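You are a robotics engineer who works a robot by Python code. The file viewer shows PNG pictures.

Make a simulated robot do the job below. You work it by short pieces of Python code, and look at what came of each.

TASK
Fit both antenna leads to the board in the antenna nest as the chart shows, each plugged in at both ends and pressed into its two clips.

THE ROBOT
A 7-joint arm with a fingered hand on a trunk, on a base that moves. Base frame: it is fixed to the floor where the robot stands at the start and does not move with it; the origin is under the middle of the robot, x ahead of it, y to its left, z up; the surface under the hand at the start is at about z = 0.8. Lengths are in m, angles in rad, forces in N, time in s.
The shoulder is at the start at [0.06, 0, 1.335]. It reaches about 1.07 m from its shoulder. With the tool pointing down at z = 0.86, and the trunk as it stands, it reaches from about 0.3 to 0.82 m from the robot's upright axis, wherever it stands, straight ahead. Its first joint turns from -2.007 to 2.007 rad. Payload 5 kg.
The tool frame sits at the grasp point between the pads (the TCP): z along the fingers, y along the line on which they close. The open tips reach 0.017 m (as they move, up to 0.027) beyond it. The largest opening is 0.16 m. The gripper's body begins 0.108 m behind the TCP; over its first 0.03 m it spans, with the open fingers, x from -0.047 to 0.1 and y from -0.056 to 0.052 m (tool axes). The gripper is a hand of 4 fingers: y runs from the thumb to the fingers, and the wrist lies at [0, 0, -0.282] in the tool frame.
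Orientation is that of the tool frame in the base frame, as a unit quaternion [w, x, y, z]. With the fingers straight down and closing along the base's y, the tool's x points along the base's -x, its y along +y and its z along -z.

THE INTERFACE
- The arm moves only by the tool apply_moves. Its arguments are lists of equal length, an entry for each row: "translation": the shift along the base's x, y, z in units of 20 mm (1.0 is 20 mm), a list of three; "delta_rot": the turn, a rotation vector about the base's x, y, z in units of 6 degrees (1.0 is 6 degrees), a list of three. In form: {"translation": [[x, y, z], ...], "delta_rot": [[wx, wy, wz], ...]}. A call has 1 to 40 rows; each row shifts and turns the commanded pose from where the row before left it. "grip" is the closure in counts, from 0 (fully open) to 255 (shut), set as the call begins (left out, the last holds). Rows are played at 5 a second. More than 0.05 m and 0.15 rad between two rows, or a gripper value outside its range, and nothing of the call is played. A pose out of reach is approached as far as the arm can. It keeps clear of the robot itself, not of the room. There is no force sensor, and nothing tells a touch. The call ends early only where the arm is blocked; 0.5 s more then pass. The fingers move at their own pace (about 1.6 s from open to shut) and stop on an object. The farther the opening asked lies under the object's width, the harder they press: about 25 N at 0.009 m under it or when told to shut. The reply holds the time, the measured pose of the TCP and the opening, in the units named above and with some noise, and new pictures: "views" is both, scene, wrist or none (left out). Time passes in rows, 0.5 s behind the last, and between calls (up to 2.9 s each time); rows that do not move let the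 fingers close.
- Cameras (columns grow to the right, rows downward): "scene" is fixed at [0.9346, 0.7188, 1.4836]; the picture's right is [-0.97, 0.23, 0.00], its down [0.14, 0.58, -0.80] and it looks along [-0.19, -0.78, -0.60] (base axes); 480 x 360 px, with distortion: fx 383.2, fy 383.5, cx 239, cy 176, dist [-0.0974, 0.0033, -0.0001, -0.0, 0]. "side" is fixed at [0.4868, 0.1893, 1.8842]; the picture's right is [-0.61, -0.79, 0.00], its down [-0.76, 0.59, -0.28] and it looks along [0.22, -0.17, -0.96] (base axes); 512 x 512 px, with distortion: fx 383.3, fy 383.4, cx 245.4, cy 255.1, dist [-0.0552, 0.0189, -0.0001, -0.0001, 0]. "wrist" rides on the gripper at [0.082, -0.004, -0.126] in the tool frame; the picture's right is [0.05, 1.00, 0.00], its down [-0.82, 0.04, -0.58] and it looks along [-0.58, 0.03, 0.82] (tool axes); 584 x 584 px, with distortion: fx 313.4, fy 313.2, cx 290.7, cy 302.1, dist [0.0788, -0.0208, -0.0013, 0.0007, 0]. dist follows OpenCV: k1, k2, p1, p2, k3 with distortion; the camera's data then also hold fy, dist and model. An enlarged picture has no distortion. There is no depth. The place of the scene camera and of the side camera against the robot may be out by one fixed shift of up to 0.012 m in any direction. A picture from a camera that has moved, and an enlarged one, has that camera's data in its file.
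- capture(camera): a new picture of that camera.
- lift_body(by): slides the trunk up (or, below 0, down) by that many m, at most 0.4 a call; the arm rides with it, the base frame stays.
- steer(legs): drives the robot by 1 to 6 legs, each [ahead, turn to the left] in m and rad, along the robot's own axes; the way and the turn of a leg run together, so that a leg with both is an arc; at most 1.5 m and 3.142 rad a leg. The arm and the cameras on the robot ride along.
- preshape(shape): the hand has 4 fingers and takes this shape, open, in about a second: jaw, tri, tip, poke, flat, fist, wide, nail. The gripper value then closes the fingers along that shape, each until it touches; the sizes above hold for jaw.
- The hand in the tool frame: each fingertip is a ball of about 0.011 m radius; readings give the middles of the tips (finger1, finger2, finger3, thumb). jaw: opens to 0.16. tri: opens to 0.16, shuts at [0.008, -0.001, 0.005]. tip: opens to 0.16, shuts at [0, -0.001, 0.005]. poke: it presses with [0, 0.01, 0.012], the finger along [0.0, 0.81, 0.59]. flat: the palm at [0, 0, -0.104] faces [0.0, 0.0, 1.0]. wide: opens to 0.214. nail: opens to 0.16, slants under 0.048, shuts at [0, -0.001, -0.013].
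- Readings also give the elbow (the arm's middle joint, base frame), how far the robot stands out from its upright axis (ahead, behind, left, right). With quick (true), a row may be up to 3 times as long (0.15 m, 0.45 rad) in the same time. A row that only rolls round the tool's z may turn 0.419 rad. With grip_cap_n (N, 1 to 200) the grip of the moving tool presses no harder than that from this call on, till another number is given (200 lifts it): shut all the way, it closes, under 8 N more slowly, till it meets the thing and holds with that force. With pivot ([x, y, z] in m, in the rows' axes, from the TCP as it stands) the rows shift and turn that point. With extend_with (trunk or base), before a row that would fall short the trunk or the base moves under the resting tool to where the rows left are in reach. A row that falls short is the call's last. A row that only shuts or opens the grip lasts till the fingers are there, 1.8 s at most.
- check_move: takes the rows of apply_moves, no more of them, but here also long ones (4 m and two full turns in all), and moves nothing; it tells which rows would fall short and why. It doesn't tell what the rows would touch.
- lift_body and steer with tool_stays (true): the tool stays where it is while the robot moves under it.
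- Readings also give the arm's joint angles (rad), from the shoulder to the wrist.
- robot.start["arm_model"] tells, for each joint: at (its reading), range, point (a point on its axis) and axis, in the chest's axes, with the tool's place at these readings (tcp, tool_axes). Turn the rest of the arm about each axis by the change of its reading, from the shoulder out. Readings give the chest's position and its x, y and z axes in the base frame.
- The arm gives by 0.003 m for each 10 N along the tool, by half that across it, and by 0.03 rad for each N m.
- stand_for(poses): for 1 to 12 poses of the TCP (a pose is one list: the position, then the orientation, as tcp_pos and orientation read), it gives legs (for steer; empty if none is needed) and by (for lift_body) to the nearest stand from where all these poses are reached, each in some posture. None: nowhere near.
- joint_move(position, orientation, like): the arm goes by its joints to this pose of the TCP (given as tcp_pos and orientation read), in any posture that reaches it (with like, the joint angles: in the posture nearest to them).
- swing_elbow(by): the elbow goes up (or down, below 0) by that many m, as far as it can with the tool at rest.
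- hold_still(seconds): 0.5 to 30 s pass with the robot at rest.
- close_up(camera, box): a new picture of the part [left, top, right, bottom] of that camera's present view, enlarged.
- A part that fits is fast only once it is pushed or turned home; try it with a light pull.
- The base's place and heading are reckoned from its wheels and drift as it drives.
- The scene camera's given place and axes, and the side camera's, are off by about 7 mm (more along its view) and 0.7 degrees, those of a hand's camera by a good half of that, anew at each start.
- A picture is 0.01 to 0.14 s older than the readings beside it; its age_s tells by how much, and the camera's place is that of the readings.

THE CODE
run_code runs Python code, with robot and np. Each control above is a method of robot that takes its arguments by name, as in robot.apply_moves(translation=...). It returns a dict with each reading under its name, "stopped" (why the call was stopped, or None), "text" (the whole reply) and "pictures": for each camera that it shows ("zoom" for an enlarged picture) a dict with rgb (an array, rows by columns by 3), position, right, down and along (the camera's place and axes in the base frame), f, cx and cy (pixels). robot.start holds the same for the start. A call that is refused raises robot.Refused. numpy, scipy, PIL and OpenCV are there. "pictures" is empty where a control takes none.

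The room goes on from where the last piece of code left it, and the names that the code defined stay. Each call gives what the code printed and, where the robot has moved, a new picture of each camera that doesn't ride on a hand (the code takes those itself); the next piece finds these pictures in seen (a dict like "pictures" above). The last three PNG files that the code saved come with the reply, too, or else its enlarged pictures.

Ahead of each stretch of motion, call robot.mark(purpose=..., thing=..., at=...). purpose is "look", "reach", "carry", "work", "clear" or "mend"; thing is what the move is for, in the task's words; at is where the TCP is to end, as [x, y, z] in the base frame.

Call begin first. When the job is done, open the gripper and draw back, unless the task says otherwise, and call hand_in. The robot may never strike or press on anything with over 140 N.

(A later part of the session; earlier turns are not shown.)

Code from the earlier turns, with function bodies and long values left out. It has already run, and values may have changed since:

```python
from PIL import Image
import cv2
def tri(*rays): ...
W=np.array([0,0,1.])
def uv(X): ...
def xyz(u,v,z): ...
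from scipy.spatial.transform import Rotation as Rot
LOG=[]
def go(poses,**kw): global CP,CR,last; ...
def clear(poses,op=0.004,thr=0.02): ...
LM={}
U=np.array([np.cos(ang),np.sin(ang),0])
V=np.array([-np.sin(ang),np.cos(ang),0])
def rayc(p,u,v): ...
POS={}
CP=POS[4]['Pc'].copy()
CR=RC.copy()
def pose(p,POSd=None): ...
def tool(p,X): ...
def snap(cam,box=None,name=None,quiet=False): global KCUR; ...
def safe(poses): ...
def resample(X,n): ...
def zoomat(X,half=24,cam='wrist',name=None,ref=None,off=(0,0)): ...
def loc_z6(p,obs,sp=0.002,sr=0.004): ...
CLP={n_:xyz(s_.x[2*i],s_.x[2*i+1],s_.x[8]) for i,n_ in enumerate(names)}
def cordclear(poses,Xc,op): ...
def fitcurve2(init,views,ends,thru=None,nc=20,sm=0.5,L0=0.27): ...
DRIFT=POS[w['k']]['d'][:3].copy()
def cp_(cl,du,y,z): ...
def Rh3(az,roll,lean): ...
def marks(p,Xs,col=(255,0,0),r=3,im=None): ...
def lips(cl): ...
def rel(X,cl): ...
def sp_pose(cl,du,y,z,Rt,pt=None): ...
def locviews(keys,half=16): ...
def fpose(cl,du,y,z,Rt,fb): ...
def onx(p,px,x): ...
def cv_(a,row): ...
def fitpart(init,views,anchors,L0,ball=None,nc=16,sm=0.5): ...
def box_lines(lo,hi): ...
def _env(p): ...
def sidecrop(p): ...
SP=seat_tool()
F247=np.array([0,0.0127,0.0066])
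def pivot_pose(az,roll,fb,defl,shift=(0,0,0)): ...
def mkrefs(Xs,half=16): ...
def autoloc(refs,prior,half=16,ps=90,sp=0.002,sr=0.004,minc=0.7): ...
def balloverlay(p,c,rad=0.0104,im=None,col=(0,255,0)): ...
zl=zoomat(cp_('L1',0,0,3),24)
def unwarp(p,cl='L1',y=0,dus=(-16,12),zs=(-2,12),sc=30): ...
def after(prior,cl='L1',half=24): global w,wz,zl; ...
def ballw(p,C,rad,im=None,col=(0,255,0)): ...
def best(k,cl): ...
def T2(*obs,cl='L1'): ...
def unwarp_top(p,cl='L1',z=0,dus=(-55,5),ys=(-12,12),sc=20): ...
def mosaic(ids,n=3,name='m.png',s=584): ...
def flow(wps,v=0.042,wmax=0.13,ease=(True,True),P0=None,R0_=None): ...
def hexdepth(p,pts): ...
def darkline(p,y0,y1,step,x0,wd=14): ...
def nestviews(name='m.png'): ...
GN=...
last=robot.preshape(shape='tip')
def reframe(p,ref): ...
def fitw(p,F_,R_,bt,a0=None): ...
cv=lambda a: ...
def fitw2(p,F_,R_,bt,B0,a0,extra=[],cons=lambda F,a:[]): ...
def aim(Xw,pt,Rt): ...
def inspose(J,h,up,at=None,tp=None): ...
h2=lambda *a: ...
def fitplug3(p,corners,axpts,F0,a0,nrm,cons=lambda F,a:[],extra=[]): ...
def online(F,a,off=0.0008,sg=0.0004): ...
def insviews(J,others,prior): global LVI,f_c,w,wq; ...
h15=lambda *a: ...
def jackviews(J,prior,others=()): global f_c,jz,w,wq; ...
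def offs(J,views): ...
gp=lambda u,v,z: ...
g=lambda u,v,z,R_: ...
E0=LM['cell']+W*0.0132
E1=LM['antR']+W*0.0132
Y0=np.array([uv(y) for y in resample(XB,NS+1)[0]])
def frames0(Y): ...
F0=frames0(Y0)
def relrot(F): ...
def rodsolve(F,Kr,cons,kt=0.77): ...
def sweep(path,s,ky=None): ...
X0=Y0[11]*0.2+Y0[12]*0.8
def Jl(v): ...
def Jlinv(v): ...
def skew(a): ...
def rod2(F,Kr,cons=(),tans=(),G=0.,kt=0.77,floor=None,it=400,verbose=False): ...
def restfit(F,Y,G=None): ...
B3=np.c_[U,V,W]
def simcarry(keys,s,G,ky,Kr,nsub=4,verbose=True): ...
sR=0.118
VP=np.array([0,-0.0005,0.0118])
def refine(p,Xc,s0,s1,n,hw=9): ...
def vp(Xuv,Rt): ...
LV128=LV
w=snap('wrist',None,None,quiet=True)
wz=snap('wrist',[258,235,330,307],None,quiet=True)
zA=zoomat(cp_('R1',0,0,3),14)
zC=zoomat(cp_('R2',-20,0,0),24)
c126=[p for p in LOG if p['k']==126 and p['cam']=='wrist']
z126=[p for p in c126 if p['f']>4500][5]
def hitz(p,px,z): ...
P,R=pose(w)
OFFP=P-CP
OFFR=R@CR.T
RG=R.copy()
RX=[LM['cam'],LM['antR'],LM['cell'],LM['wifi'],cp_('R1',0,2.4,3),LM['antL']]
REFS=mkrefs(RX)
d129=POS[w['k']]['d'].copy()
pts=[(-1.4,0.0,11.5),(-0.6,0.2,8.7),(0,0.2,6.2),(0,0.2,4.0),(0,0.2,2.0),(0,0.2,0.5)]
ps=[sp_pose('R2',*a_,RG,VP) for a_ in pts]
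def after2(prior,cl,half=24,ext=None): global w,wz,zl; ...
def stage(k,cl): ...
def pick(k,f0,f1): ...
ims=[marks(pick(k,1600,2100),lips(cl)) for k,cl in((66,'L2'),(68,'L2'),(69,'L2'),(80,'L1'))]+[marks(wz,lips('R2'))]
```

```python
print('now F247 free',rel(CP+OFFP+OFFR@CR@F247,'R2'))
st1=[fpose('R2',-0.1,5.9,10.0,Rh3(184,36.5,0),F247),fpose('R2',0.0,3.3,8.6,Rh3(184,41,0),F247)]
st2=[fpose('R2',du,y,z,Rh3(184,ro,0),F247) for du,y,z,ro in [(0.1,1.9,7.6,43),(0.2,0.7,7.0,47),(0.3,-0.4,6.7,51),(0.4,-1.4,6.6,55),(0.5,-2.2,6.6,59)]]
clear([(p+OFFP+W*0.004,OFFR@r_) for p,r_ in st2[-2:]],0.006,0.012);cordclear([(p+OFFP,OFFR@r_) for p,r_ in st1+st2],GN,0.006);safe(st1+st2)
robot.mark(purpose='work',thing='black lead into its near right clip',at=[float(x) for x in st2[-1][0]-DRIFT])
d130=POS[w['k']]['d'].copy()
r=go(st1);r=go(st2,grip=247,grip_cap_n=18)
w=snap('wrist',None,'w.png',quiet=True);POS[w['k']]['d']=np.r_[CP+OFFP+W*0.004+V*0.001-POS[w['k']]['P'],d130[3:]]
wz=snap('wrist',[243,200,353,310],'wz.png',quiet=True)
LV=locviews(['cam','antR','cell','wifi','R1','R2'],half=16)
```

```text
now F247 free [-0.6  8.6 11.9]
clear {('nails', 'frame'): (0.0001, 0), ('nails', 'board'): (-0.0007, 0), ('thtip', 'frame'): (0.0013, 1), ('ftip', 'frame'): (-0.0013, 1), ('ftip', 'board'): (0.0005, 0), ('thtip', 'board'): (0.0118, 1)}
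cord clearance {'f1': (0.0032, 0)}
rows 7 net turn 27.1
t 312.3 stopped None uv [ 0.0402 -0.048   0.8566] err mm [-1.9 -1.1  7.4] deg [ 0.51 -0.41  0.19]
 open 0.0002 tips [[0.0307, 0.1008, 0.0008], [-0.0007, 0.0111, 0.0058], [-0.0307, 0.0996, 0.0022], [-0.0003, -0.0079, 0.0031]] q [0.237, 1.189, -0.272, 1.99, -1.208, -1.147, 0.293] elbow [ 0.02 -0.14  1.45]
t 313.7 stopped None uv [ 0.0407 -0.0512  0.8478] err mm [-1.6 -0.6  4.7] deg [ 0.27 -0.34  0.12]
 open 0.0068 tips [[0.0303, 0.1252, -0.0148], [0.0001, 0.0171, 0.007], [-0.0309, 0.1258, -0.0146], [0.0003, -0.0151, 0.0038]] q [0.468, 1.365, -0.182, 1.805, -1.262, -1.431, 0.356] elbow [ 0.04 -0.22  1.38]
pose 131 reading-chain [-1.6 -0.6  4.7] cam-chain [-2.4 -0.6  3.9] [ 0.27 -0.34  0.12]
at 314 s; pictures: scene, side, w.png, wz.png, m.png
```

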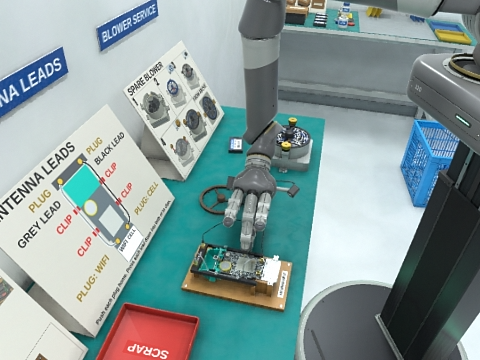

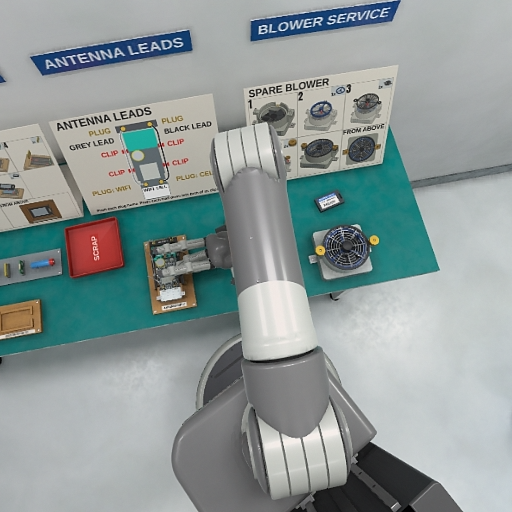

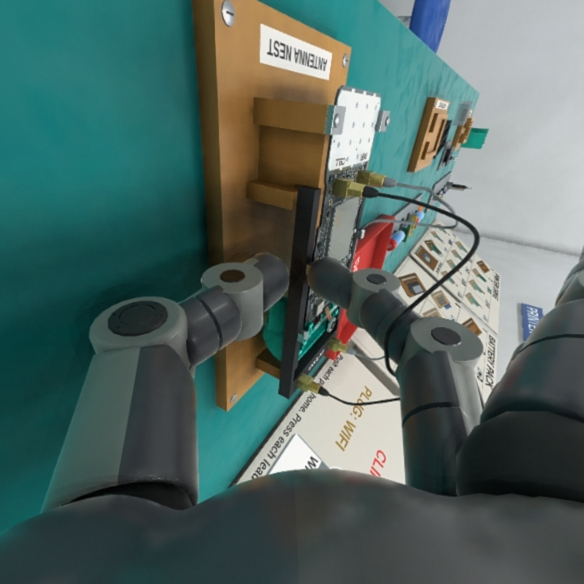

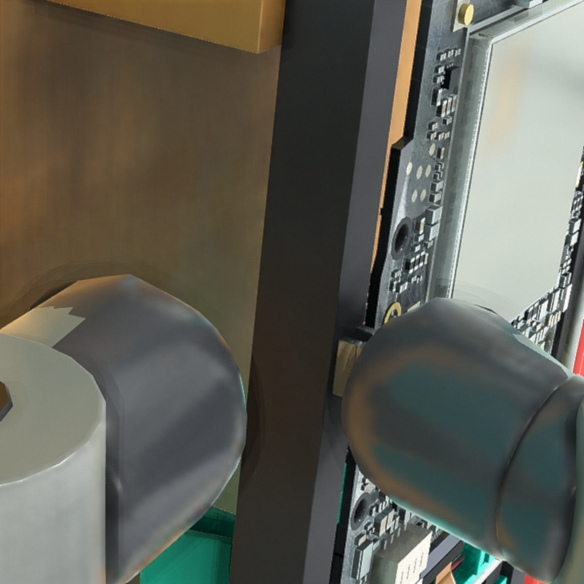

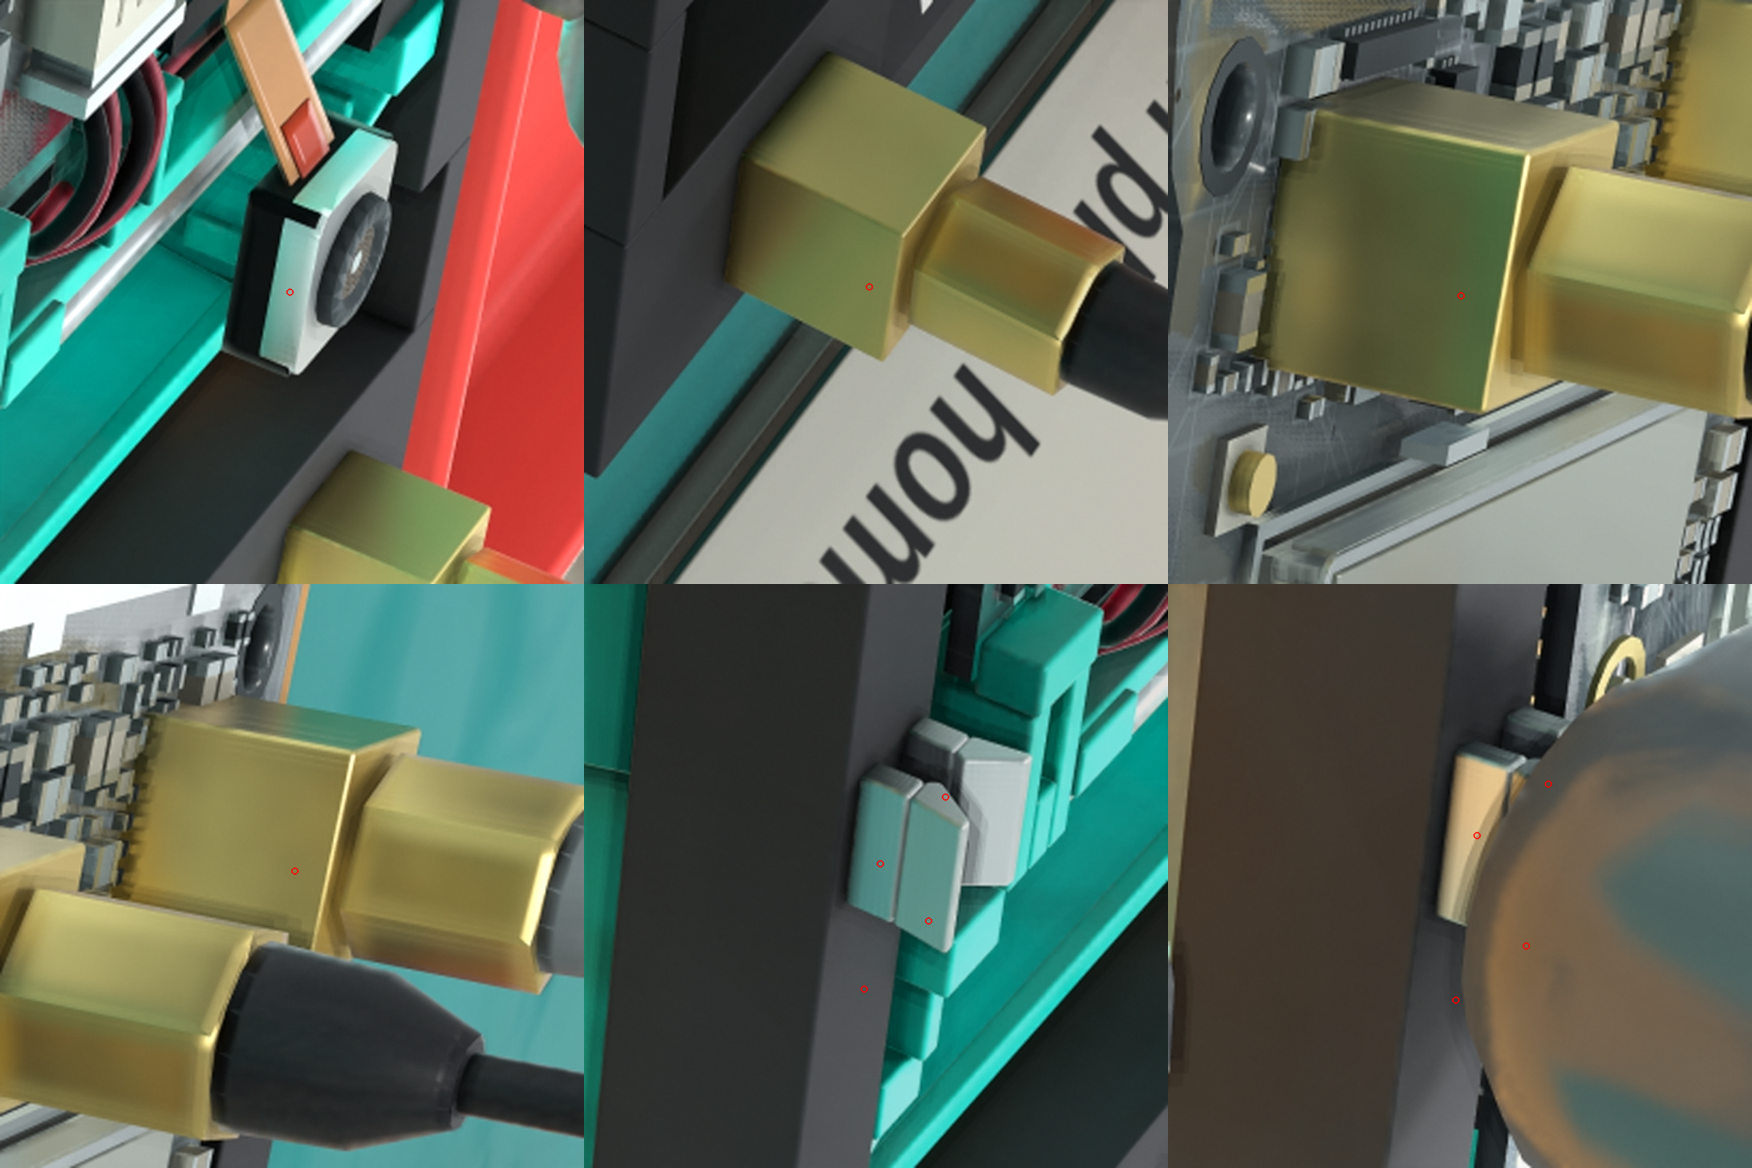

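```python
loc_z6(w,[(LM['cam'],(357,261),LV['cam'],3),(LM['antR'],((985+884)/2-584,(129+359)/2),LV['antR'],4),(LM['cell'],((1617+1485)/2-1168,(122+412)/2),LV['cell'],4),(LM['wifi'],((419+312)/2,(731+975)/2-584),LV['wifi'],8)],sp=0.004)
P,R=pose(w);print('defl',((uv(P)-uv(CP+OFFP))*1e3).round(1))
ft=np.array(last['fingertips']);fc=ft[1]*[0,1,1]+[0,0.0011,0.0008];print('F by reading',rel(P+R@fc,'R2'))
wa=snap('wrist',[280,170,530,420],None,quiet=True)
Image.fromarray(cv2.resize(wa['rgb'],None,fx=2,fy=2,interpolation=cv2.INTER_CUBIC)).save('wa.png')
a,b=nestviews('n.png')
sd=snap('side',[150,235,210,295],None,quiet=True);Image.fromarray(cv2.resize(sd['rgb'],None,fx=2,fy=2,interpolation=cv2.INTER_CUBIC)).save('sd.png')
```

```text
loc [-1.08 -1.6   2.8  -0.37  1.07  0.46] [-0.5 -0.6  0.4  0.6 -0.   0.2  0.6 -0.1]
defl [ 0.7 -2.5  2.6]
F by reading [ 0.8 -0.9 13.3]
at 314 s; pictures: wa.png, n.png, sd.png
```

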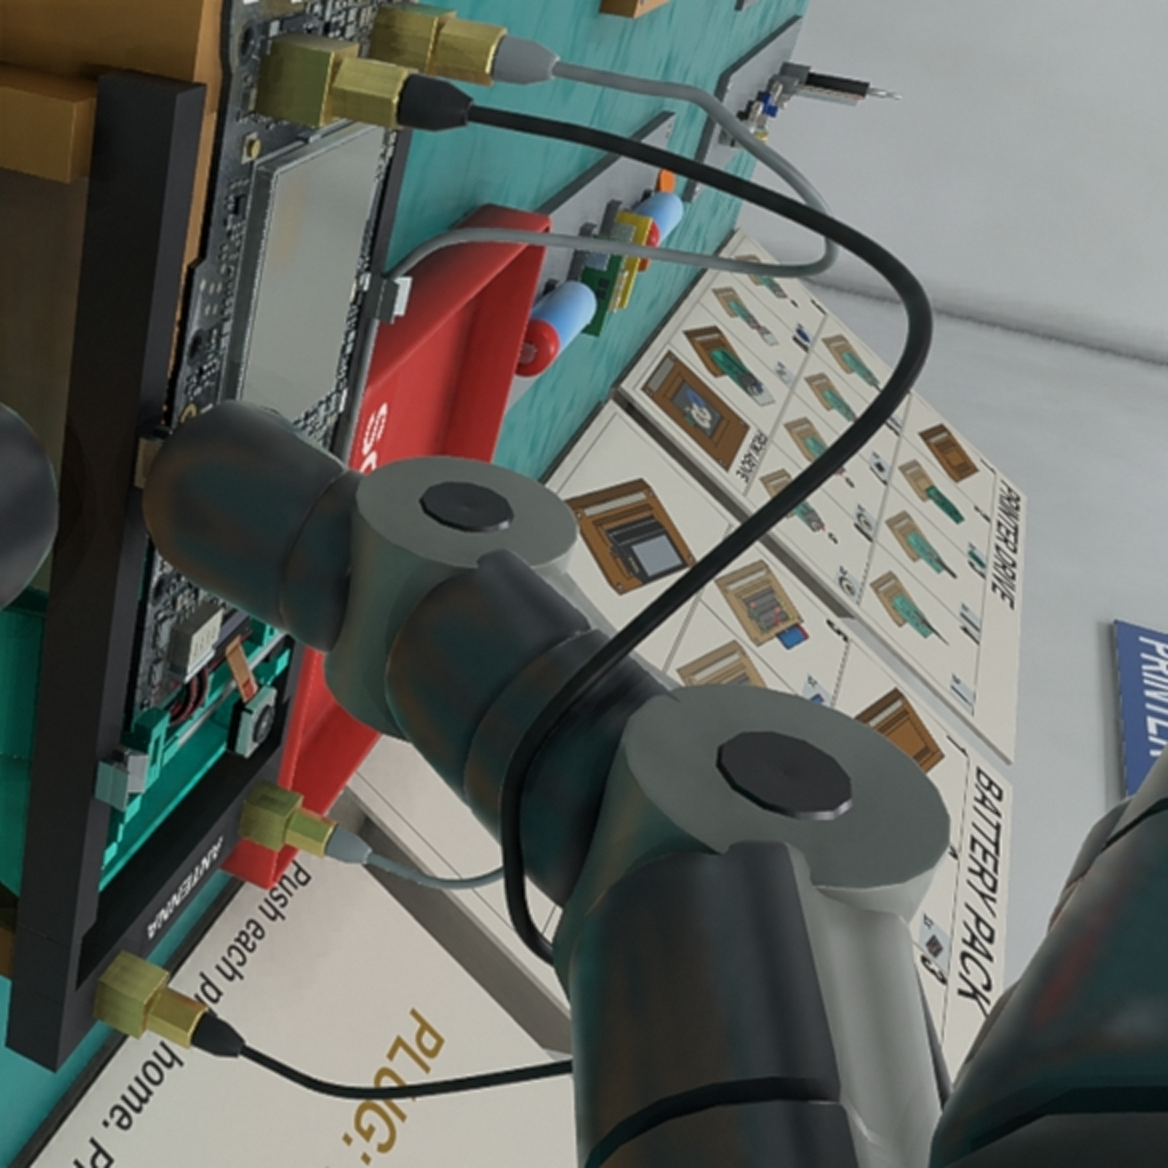

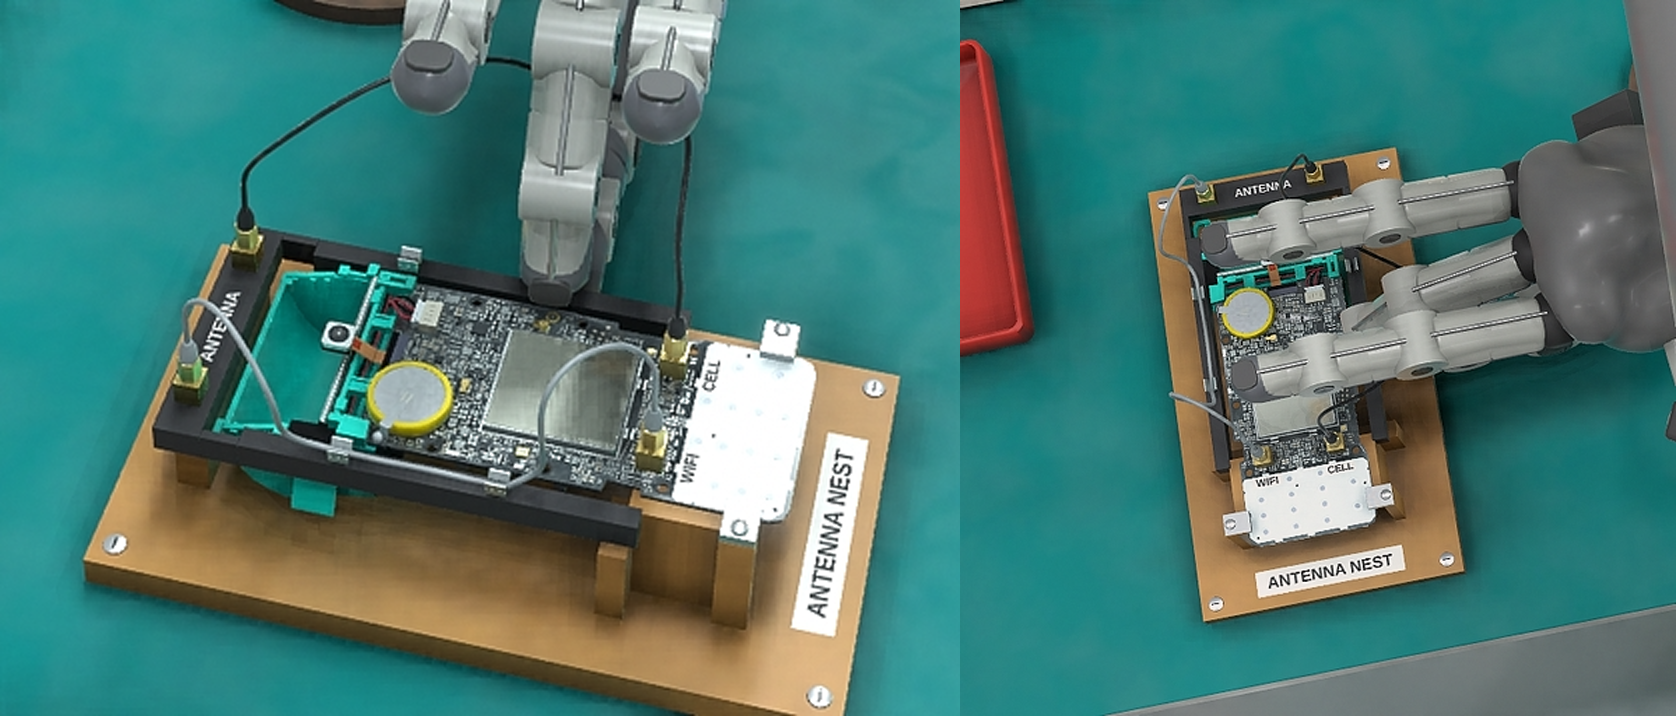

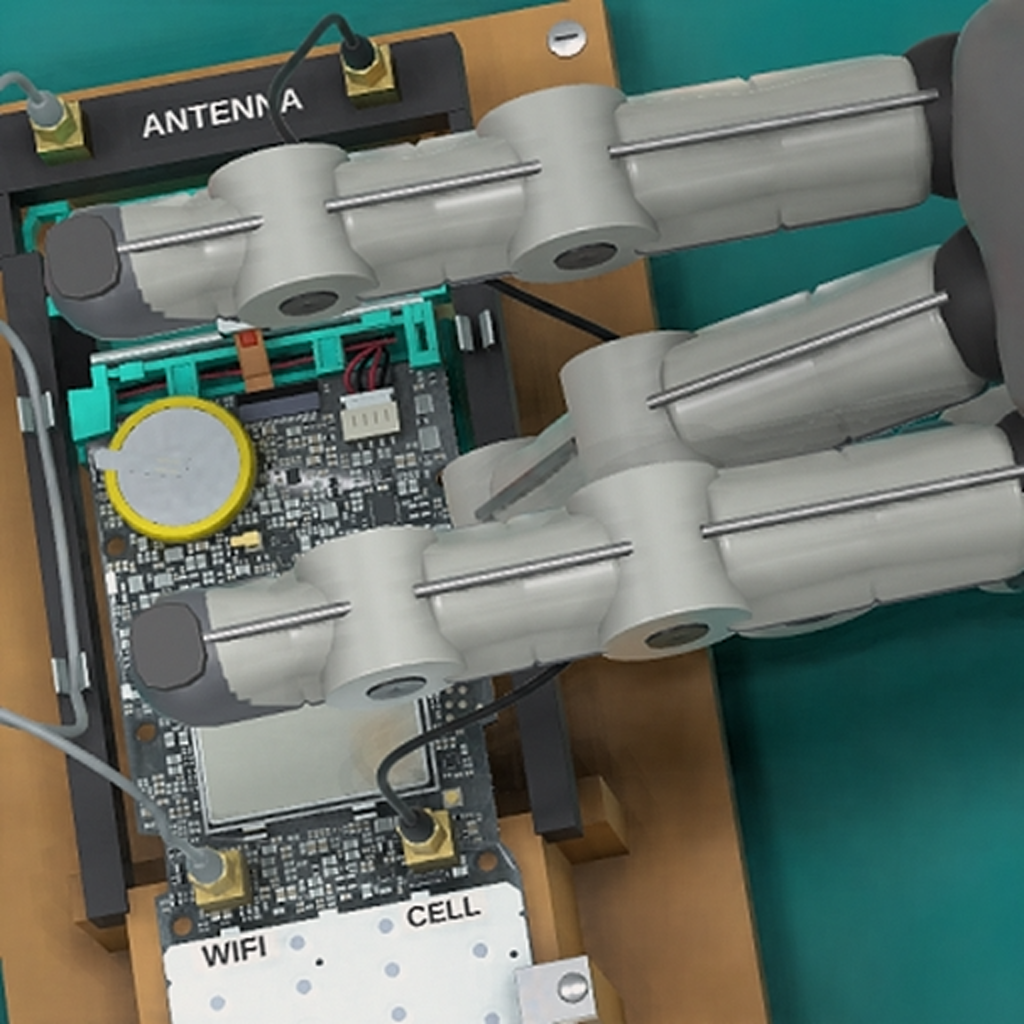

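```python
cw=np.array([(490,118),(560,130),(640,153),(720,182),(800,213),(860,245),(905,282),(921,320),(912,368),(880,415),(830,462),(770,515),(700,575),(640,630),(580,685),(535,735),(514,785),(511,860),(520,920),(545,955),(565,1067),(480,1081),(400,1092),(345,1091),(300,1078),(262,1058)])/2.
cs=np.array([(244,190),(248,168),(270,150),(310,120),(350,97),(388,79),(492,60),(525,64),(688,145),(683,200),(680,260),(679,305)])/2.
cd=np.array([(345,25),(328,18),(303,47),(281,90),(276,115),(292,138),(500,285),(555,310),(610,337),(560,668),(500,702),(440,730),(398,752),(383,778),(395,803)])/2.
init=[E0,E0+W*0.02,xyz(0.008,-0.022,0.915),xyz(0.02,-0.045,0.915),xyz(0.04,-0.062,0.90),xyz(0.07,-0.05,0.92),xyz(0.10,-0.03,0.925),xyz(0.125,-0.022,0.895),E1]
XB4=fitcurve2(init,[(wa,cw),(a,cs),(sd,cd)],(E0,E1),thru=[(0.004,E0+W*0.004,0.0005),(0.266,E1+W*0.004,0.0005)])
Y4=np.array([uv(y) for y in resample(XB4,28)[0]])
for i,y in enumerate(resample(XB4,28)[0]): print(i*10,(uv(y)*1e3).round(1),(tool(w,y)*1e3).round(1))
keysD=[(X0,Rh3(203,-5,0)),((0.050,0.020,0.946),Rh3(197,3,0)),((0.048,-0.012,0.942),Rh3(191,13,0)),((0.045,-0.044,0.922),Rh3(182,24,0)),((0.041,-0.050,0.892),Rh3(180,32,0)),((0.0375,-0.039,0.868),Rh3(183,32,0)),((0.039,-0.037,0.8505),Rh3(184,32,0))]
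ic=int(np.argmin([abs(tool(w,y)[0]) for y in resample(XB4,28)[0]]));print(ic)
SIM={}
for G,ky in ((4568,None),(4568,0.6),(4568,0.45),(4568,0.3)):
    F,Kr2,Ys=simcarry(keysD,sR,G,ky,restfit(F0,Y0,G)[0],verbose=False)
    for f in np.linspace(0.1,1,10):
        F,Y,Fo=rod3(F,Kr2,[(ic*0.01,Ys[-1][ic]*(1-f)+Y4[ic]*f)],oris=[(ic,F[ic+1])] if f<0.85 else [],G=G)
    Ff,Yf,_=rod3(F,Kr2,G=G,it=1500);SIM[ky]=(F,Kr2,Ff,Yf)
    print(ky,'rms',round(np.sqrt(((Y-Y4)**2).sum(1).mean())*1e3,1),'F',Fo[0].round(0),'free',(Yf[12]*1e3).round(0))
```

```text
curve rms 0.66 length 0.2716
0 [  0.  -16.1 866.9] [38.1 36.8 23.7]
10 [ -0.1 -15.7 877. ] [38.2 45.6 18.9]
20 [  0.5 -16.  887. ] [37.7 54.  13.4]
30 [  1.4 -18.1 896.8] [36.9 61.2  6.5]
40 [  1.9 -23.3 905.3] [36.7 65.9 -2.4]
50 [  2.6 -31.1 911.5] [ 36.6  67.2 -12.3]
60 [  4.4 -40.4 914.5] [ 35.5  64.9 -21.9]
70 [  7.9 -49.8 913.8] [ 32.7  59.3 -29.8]
80 [ 13.  -57.6 910.4] [ 28.1  52.2 -35. ]
90 [ 19.8 -63.5 905.8] [ 21.9  45.  -38.2]
100 [ 27.8 -67.5 901.4] [ 14.1  38.8 -39.8]
110 [ 37.2 -69.7 898.7] [  4.9  35.  -40.9]
120 [ 47.1 -70.  900.1] [ -4.9  35.7 -42.5]
130 [ 55.7 -67.5 904.4] [-13.7  40.3 -43. ]
140 [ 61.7 -61.7 909.9] [-20.1  47.8 -41.3]
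150 [ 65.6 -54.5 915.7] [-24.5  56.3 -38.3]
160 [ 69.3 -46.9 921.1] [-28.8  64.7 -34.8]
170 [ 74.4 -39.5 925.6] [-34.4  72.2 -31.2]
180 [ 81.1 -32.4 928.2] [-41.6  77.8 -26.9]
190 [ 88.8 -26.  928.1] [-49.7  80.6 -21.8]
200 [ 96.9 -21.3 924.6] [-58.1  79.7 -16.5]
210 [104.4 -19.2 918.4] [-65.8  75.3 -12. ]
220 [111.1 -19.5 910.9] [-72.4  68.4  -8.8]
230 [117.3 -20.9 903.1] [-78.5  60.8  -6.3]
240 [123.2 -22.6 895.2] [-84.3  52.8  -4.1]
250 [128.4 -24.2 886.7] [-89.3  44.5  -1.4]
260 [131.  -24.9 877.1] [-91.8  35.8   2.8]
270 [131.  -24.8 867.1] [-91.8  27.3   8. ]
12
None rms 27.6 F [  145. -1291.   293.] free [  47. -103.  907.]
0.6 rms 25.6 F [  154. -1352.   299.] free [  43. -101.  902.]
0.45 rms 25.9 F [  122. -1054.   370.] free [ 46. -89. 919.]
0.3 rms 20.1 F [102. 135. -48.] free [ 44.  33. 882.]
at 314 s; pictures: none, as the robot has not moved
```

```python
def tp(Xuv,Rt): return (xyz(*Xuv)-OFFP,OFFR.T@Rt)
print(uv(CP+OFFP))
ps=flow([tp((0.0405,-0.0505,0.856),Rh3(184,58,0))+(0.008,),tp((0.041,-0.068,0.884),Rh3(183,53,0))+(0.016,),tp((0.042,-0.093,0.918),Rh3(182,46,0))+(0.014,)],wmax=0.08)
clear([(p+OFFP,OFFR@r_) for p,r_ in ps[2:]],0.014,0.008);safe(ps)
robot.mark(purpose='mend',thing='black lead, catch the cord again after it slipped from the clip',at=[float(x) for x in ps[-1][0]-DRIFT])
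r=go(ps[:2]);r=go(ps[2:],grip=232,grip_cap_n=8)
w=snap('wrist',None,'w.png',quiet=True);POS[w['k']]['d']=np.r_[CP+OFFP-POS[w['k']]['P'],d129[3:]]
a,b=nestviews('n.png')
LV=locviews(['cam','antR','cell','wifi','R1','R2'],half=14)
```

```text
[ 0.0403 -0.0499  0.845 ]
flow 8 max step 0.017 0.042
clear {}
rows 8 net turn 13.2
t 314.6 stopped None uv [ 0.0402 -0.0512  0.8575] err mm [-1.9  0.3  2.5] deg [-0.18 -0.08  0.13]
 open 0.0035 tips [[0.0303, 0.1252, -0.0148], [0.0008, 0.0066, 0.0049], [-0.0309, 0.1258, -0.0146], [0.0003, -0.0151, 0.0038]] q [0.447, 1.323, -0.192, 1.85, -1.258, -1.403, 0.346] elbow [ 0.04 -0.21  1.39]
t 316.2 stopped None uv [ 0.0431 -0.093   0.9178] err mm [-0.3  0.2  1.7] deg [-0.2  -0.07 -0.06]
 open 0.0148 tips [[0.0303, 0.1252, -0.0148], [0.0002, 0.0185, 0.0055], [-0.0309, 0.1258, -0.0146], [0.0004, -0.0205, 0.0038]] q [0.337, 1.075, -0.332, 2.059, -1.288, -1.286, 0.361] elbow [ 0.01 -0.18  1.49]
pose 132 reading-chain [-0.3  0.2  1.7] cam-chain [-1.3  0.6  1.5] [-0.2  -0.07 -0.06]
at 316 s; pictures: scene, side, w.png, n.png, m.png
```

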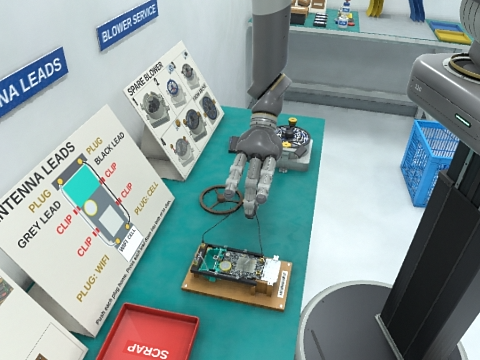

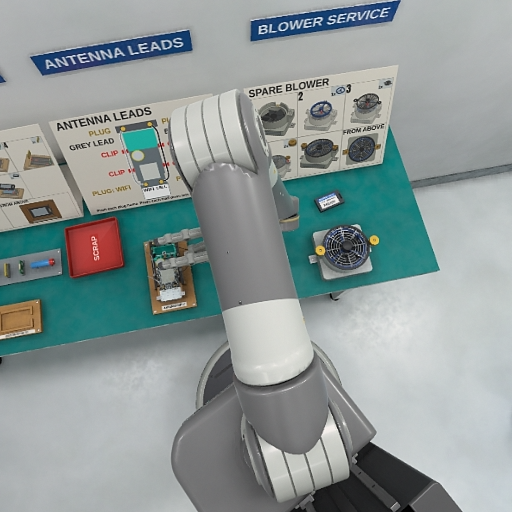

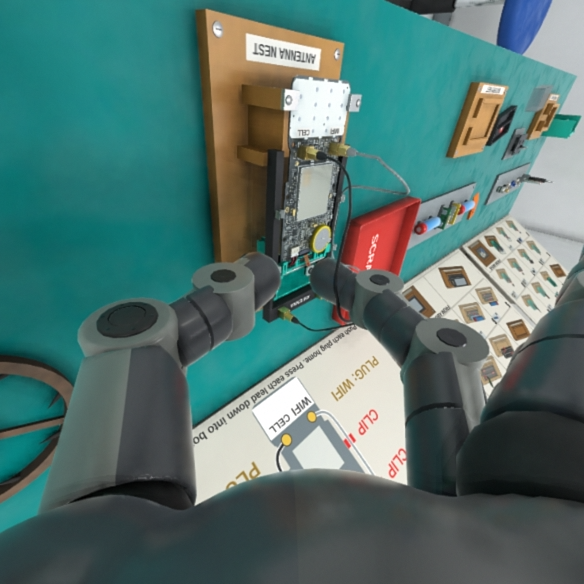

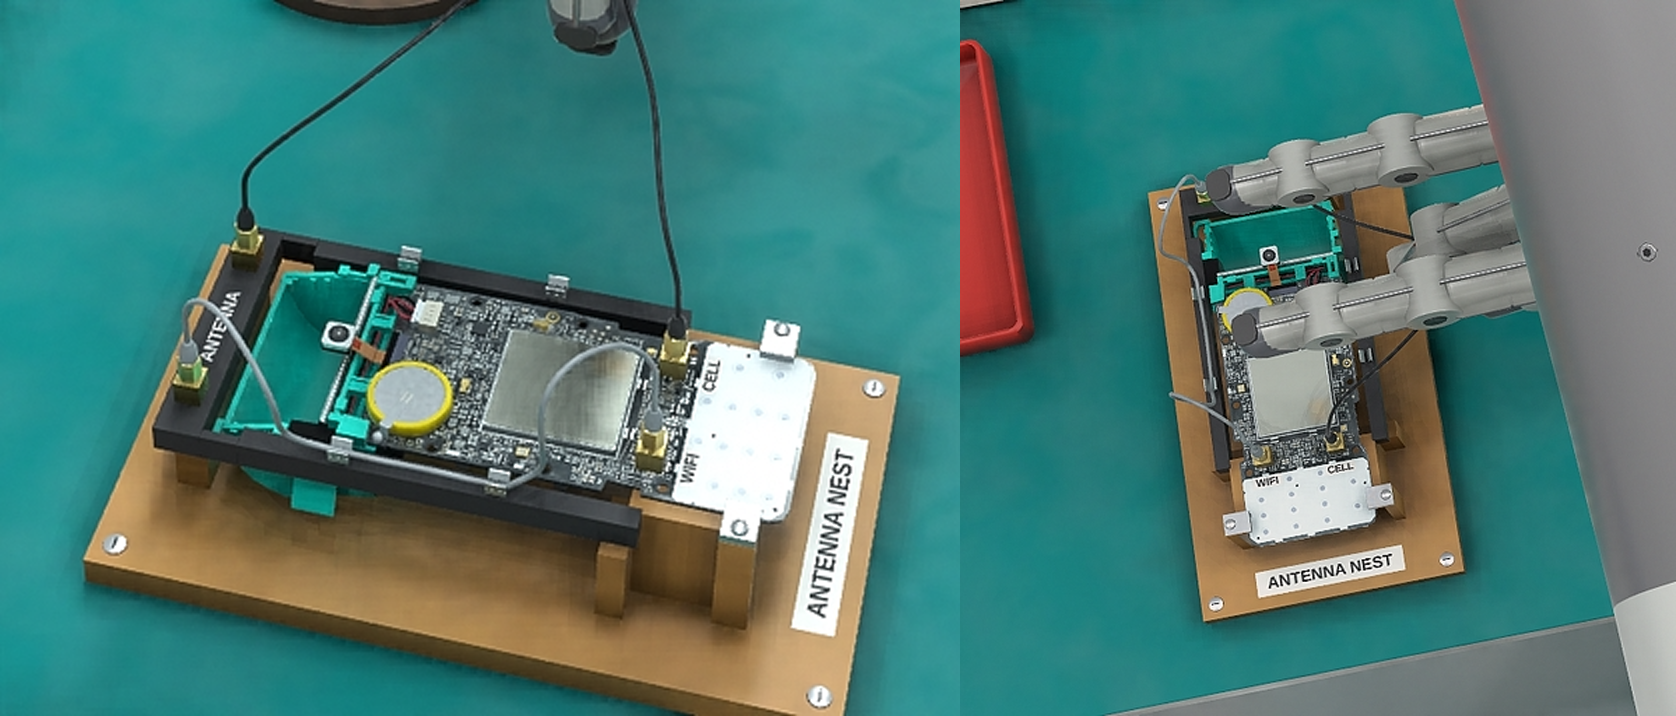

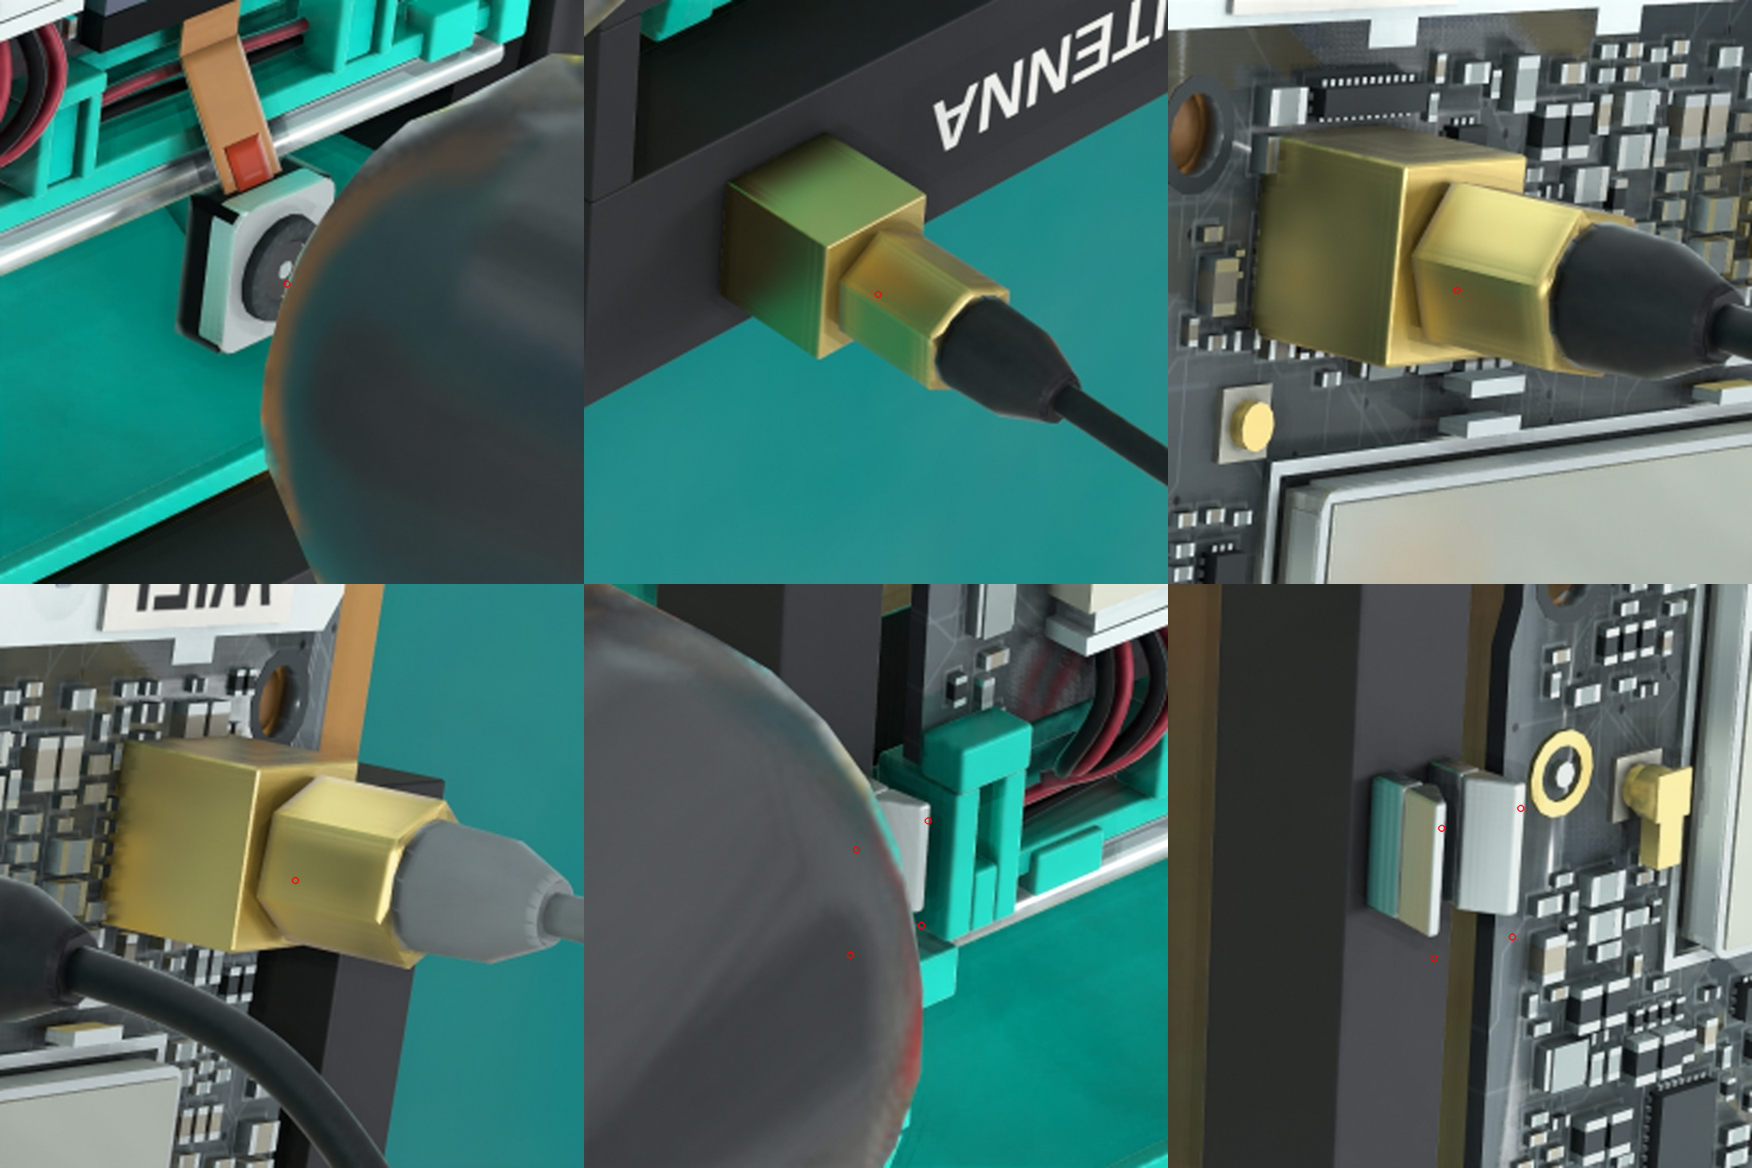

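```python
LV132=LV
loc_z6(w,[(LM['cam'],(285,270),LV['cam'],3),(LM['antR'],((924+820)/2-584,(195+358)/2),LV['antR'],4),(LM['cell'],((1523+1388)/2-1168,(156+366)/2),LV['cell'],4),(LM['wifi'],((356+236)/2,(764+949)/2-584),LV['wifi'],4)])
P,R=pose(w);print('off',((uv(P)-uv(CP))*1e3).round(1))
wa=snap('wrist',[230,130,450,350],None,quiet=True)
Image.fromarray(cv2.resize(wa['rgb'],None,fx=2,fy=2,interpolation=cv2.INTER_CUBIC)).save('wa.png')
sz=snap('scene',[195,185,295,260],None,quiet=True);Image.fromarray(cv2.resize(sz['rgb'],None,fx=2,fy=2,interpolation=cv2.INTER_CUBIC)).save('sz.png')
```

```text
loc [ 0.15  0.32  1.42 -0.48  0.1   0.84] [-0.3 -0.7  0.3  0.8  0.1  0.3  0.1 -0.1]
off [-0.4  0.4  2.1]
at 316 s; pictures: wa.png, sz.png
```

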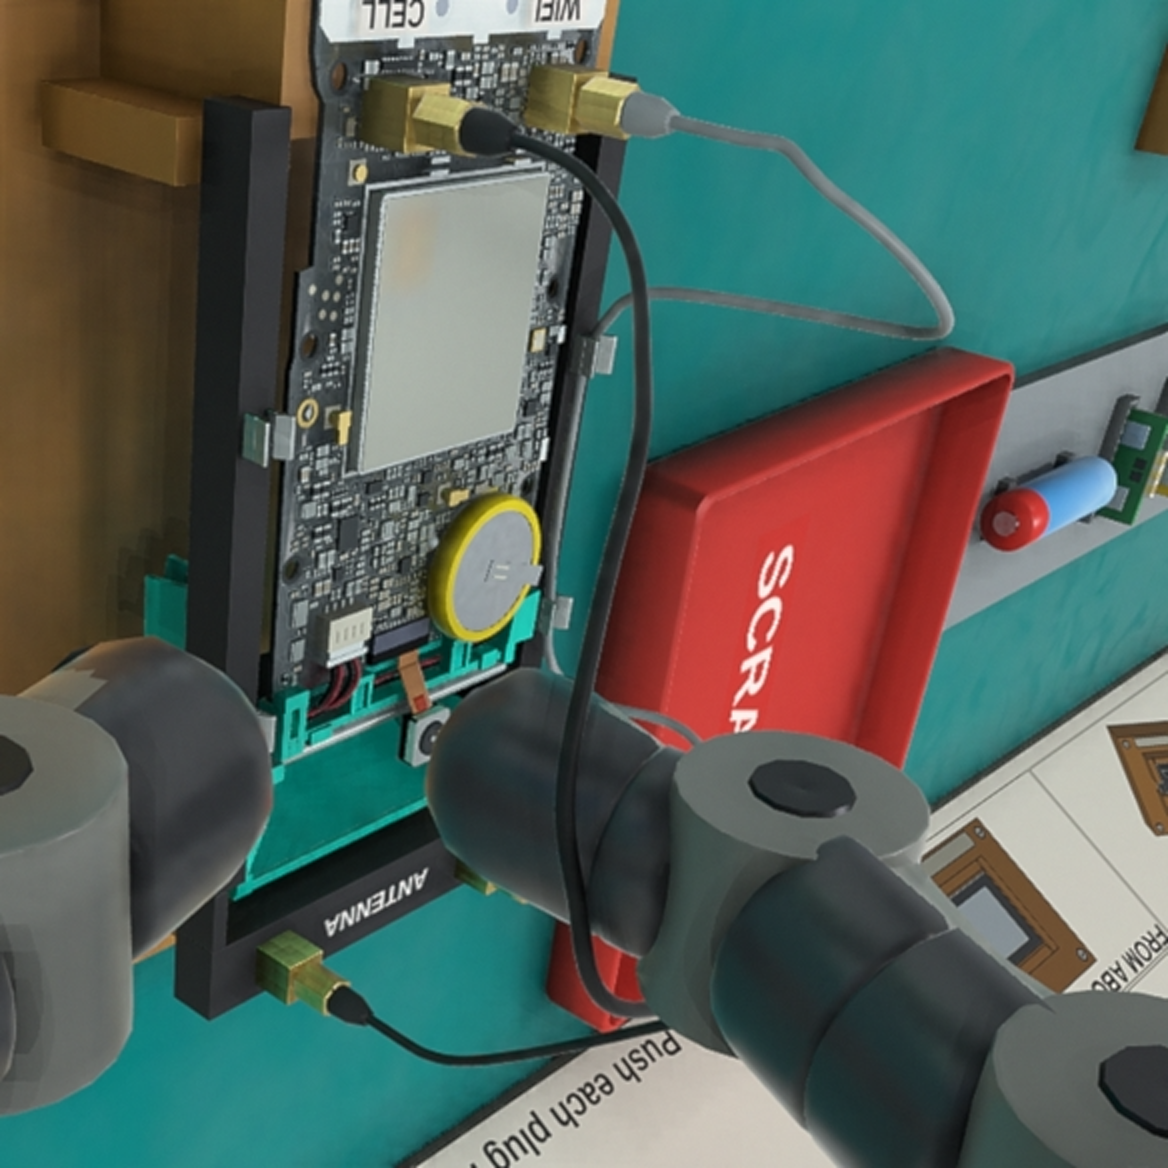

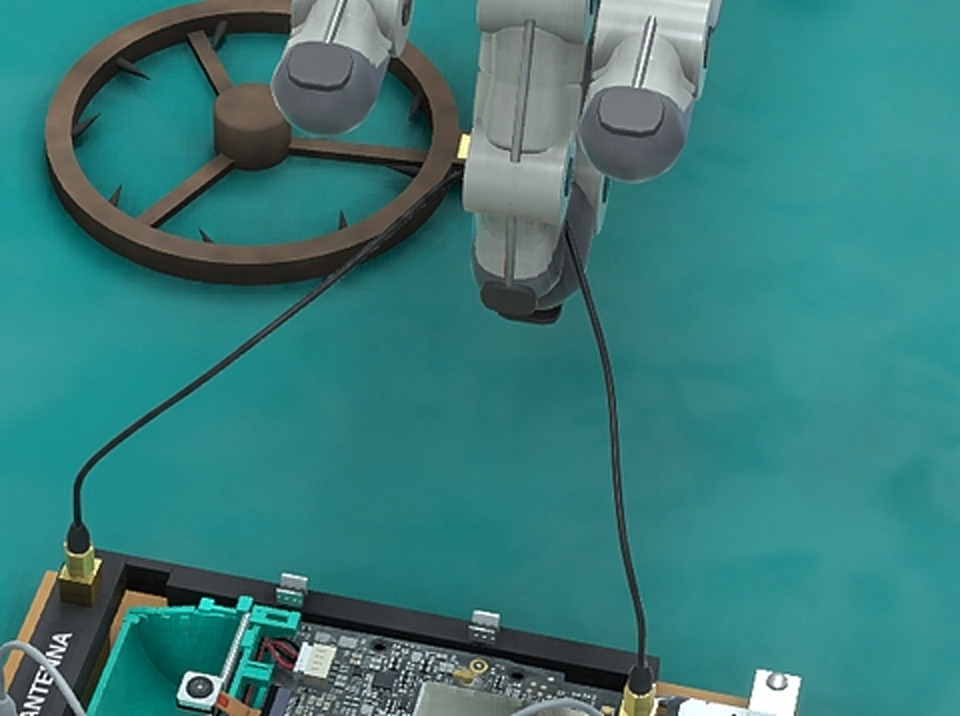

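```python
cw=np.array([(530,145),(570,162),(605,195),(630,245),(642,310),(643,400),(637,470),(620,540),(598,620),(578,700),(566,770),(567,840),(576,910),(586,970),(605,1000),(632,1010),(650,1028),(570,1046),(490,1060),(440,1059),(400,1043)])/2.
cs=np.array([(78,505),(82,475),(110,447),(170,403),(240,352),(310,295),(380,238),(450,180),(572,245),(590,300),(605,360),(614,440),(620,520),(632,590),(641,645)])/2.
cd=(np.array([(1320,207),(1360,220),(1408,237),(1412,333),(1380,364),(1350,390),(1331,412),(1330,428)])-[960,0])*512/716.
init=[E0,E0+W*0.02,xyz(0.01,-0.04,0.91),xyz(0.025,-0.07,0.925),xyz(0.045,-0.09,0.937),xyz(0.07,-0.075,0.937),xyz(0.10,-0.045,0.92),xyz(0.127,-0.026,0.89),E1]
XB5=fitcurve2(init,[(wa,cw),(sz,cs),(b,cd)],(E0,E1),thru=[(0.004,E0+W*0.004,0.0005),(0.266,E1+W*0.004,0.0005)])
Y5=np.array([uv(y) for y in resample(XB5,28)[0]])
for i,y in enumerate(resample(XB5,28)[0]): print(i*10,(uv(y)*1e3).round(1),(tool(w,y)*1e3).round(1))
cordclear([pose(w)],XB5,0.0148)
F5=frames0(Y5);print(np.linalg.norm(relrot(F5),axis=1).round(2))
```

```text
curve rms 0.64 length 0.2697
0 [  0.  -16.  866.9] [40.4 17.8 91.7]
10 [  0.4 -17.3 876.7] [40.  24.  83.9]
20 [  2.9 -20.3 885.9] [37.6 28.4 75.3]
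30 [  6.5 -25.2 893.8] [34.2 30.6 66.2]
40 [  9.6 -31.9 900.5] [31.3 30.6 56.7]
50 [ 12.1 -39.4 906.6] [29.1 29.7 47. ]
60 [ 14.7 -47.  912.6] [26.8 28.6 37.3]
70 [ 17.9 -54.6 918.1] [23.8 27.1 27.9]
80 [ 21.7 -62.5 922.9] [20.3 25.  18.8]
90 [ 26.  -70.5 927. ] [16.3 22.2 10.1]
100 [ 31.3 -77.9 931.2] [11.3 19.9  1.8]
110 [ 38.5 -83.2 935.4] [ 4.3 19.1 -5.2]
120 [ 47.6 -84.3 939. ] [-4.8 20.6 -8.7]
130 [ 56.6 -80.5 940.5] [-13.9  24.1  -7.2]
140 [ 63.1 -73.1 939.6] [-20.8  28.4  -1.4]
150 [ 68.4 -64.8 937.7] [-26.3  32.7   5.7]
160 [ 73.3 -56.3 935.8] [-31.5  37.2  13. ]
170 [ 78.4 -47.9 934.1] [-37.   41.6  20.1]
180 [ 83.9 -39.9 931.8] [-42.7  45.4  27.3]
190 [ 89.9 -32.7 928.3] [-49.   47.7  34.7]
200 [ 96.7 -27.2 923.6] [-55.9  48.   41.8]
210 [103.7 -23.7 917.4] [-63.1  45.8  48.4]
220 [110.6 -22.2 910.3] [-70.   41.6  54.3]
230 [117.1 -22.5 902.8] [-76.5  35.8  59.2]
240 [123.1 -23.8 895. ] [-82.4  29.1  63.6]
250 [128.2 -25.2 886.4] [-87.4  21.9  68.4]
260 [130.9 -25.7 876.9] [-90.1  14.6  74.6]
270 [131.1 -24.9 867. ] [-90.3   8.   82.1]
cord clearance {'ftip': (-0.0031, 0), 'f2': (0.0016, 0)}
[0.14 0.27 0.26 0.22 0.12 0.02 0.08 0.1  0.08 0.12 0.28 0.49 0.54 0.51 0.19 0.03 0.03 0.07 0.15 0.23 0.24 0.23 0.18 0.12 0.12 0.27 0.29 0.08]
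at 316 s; pictures: none, as the robot has not moved
```

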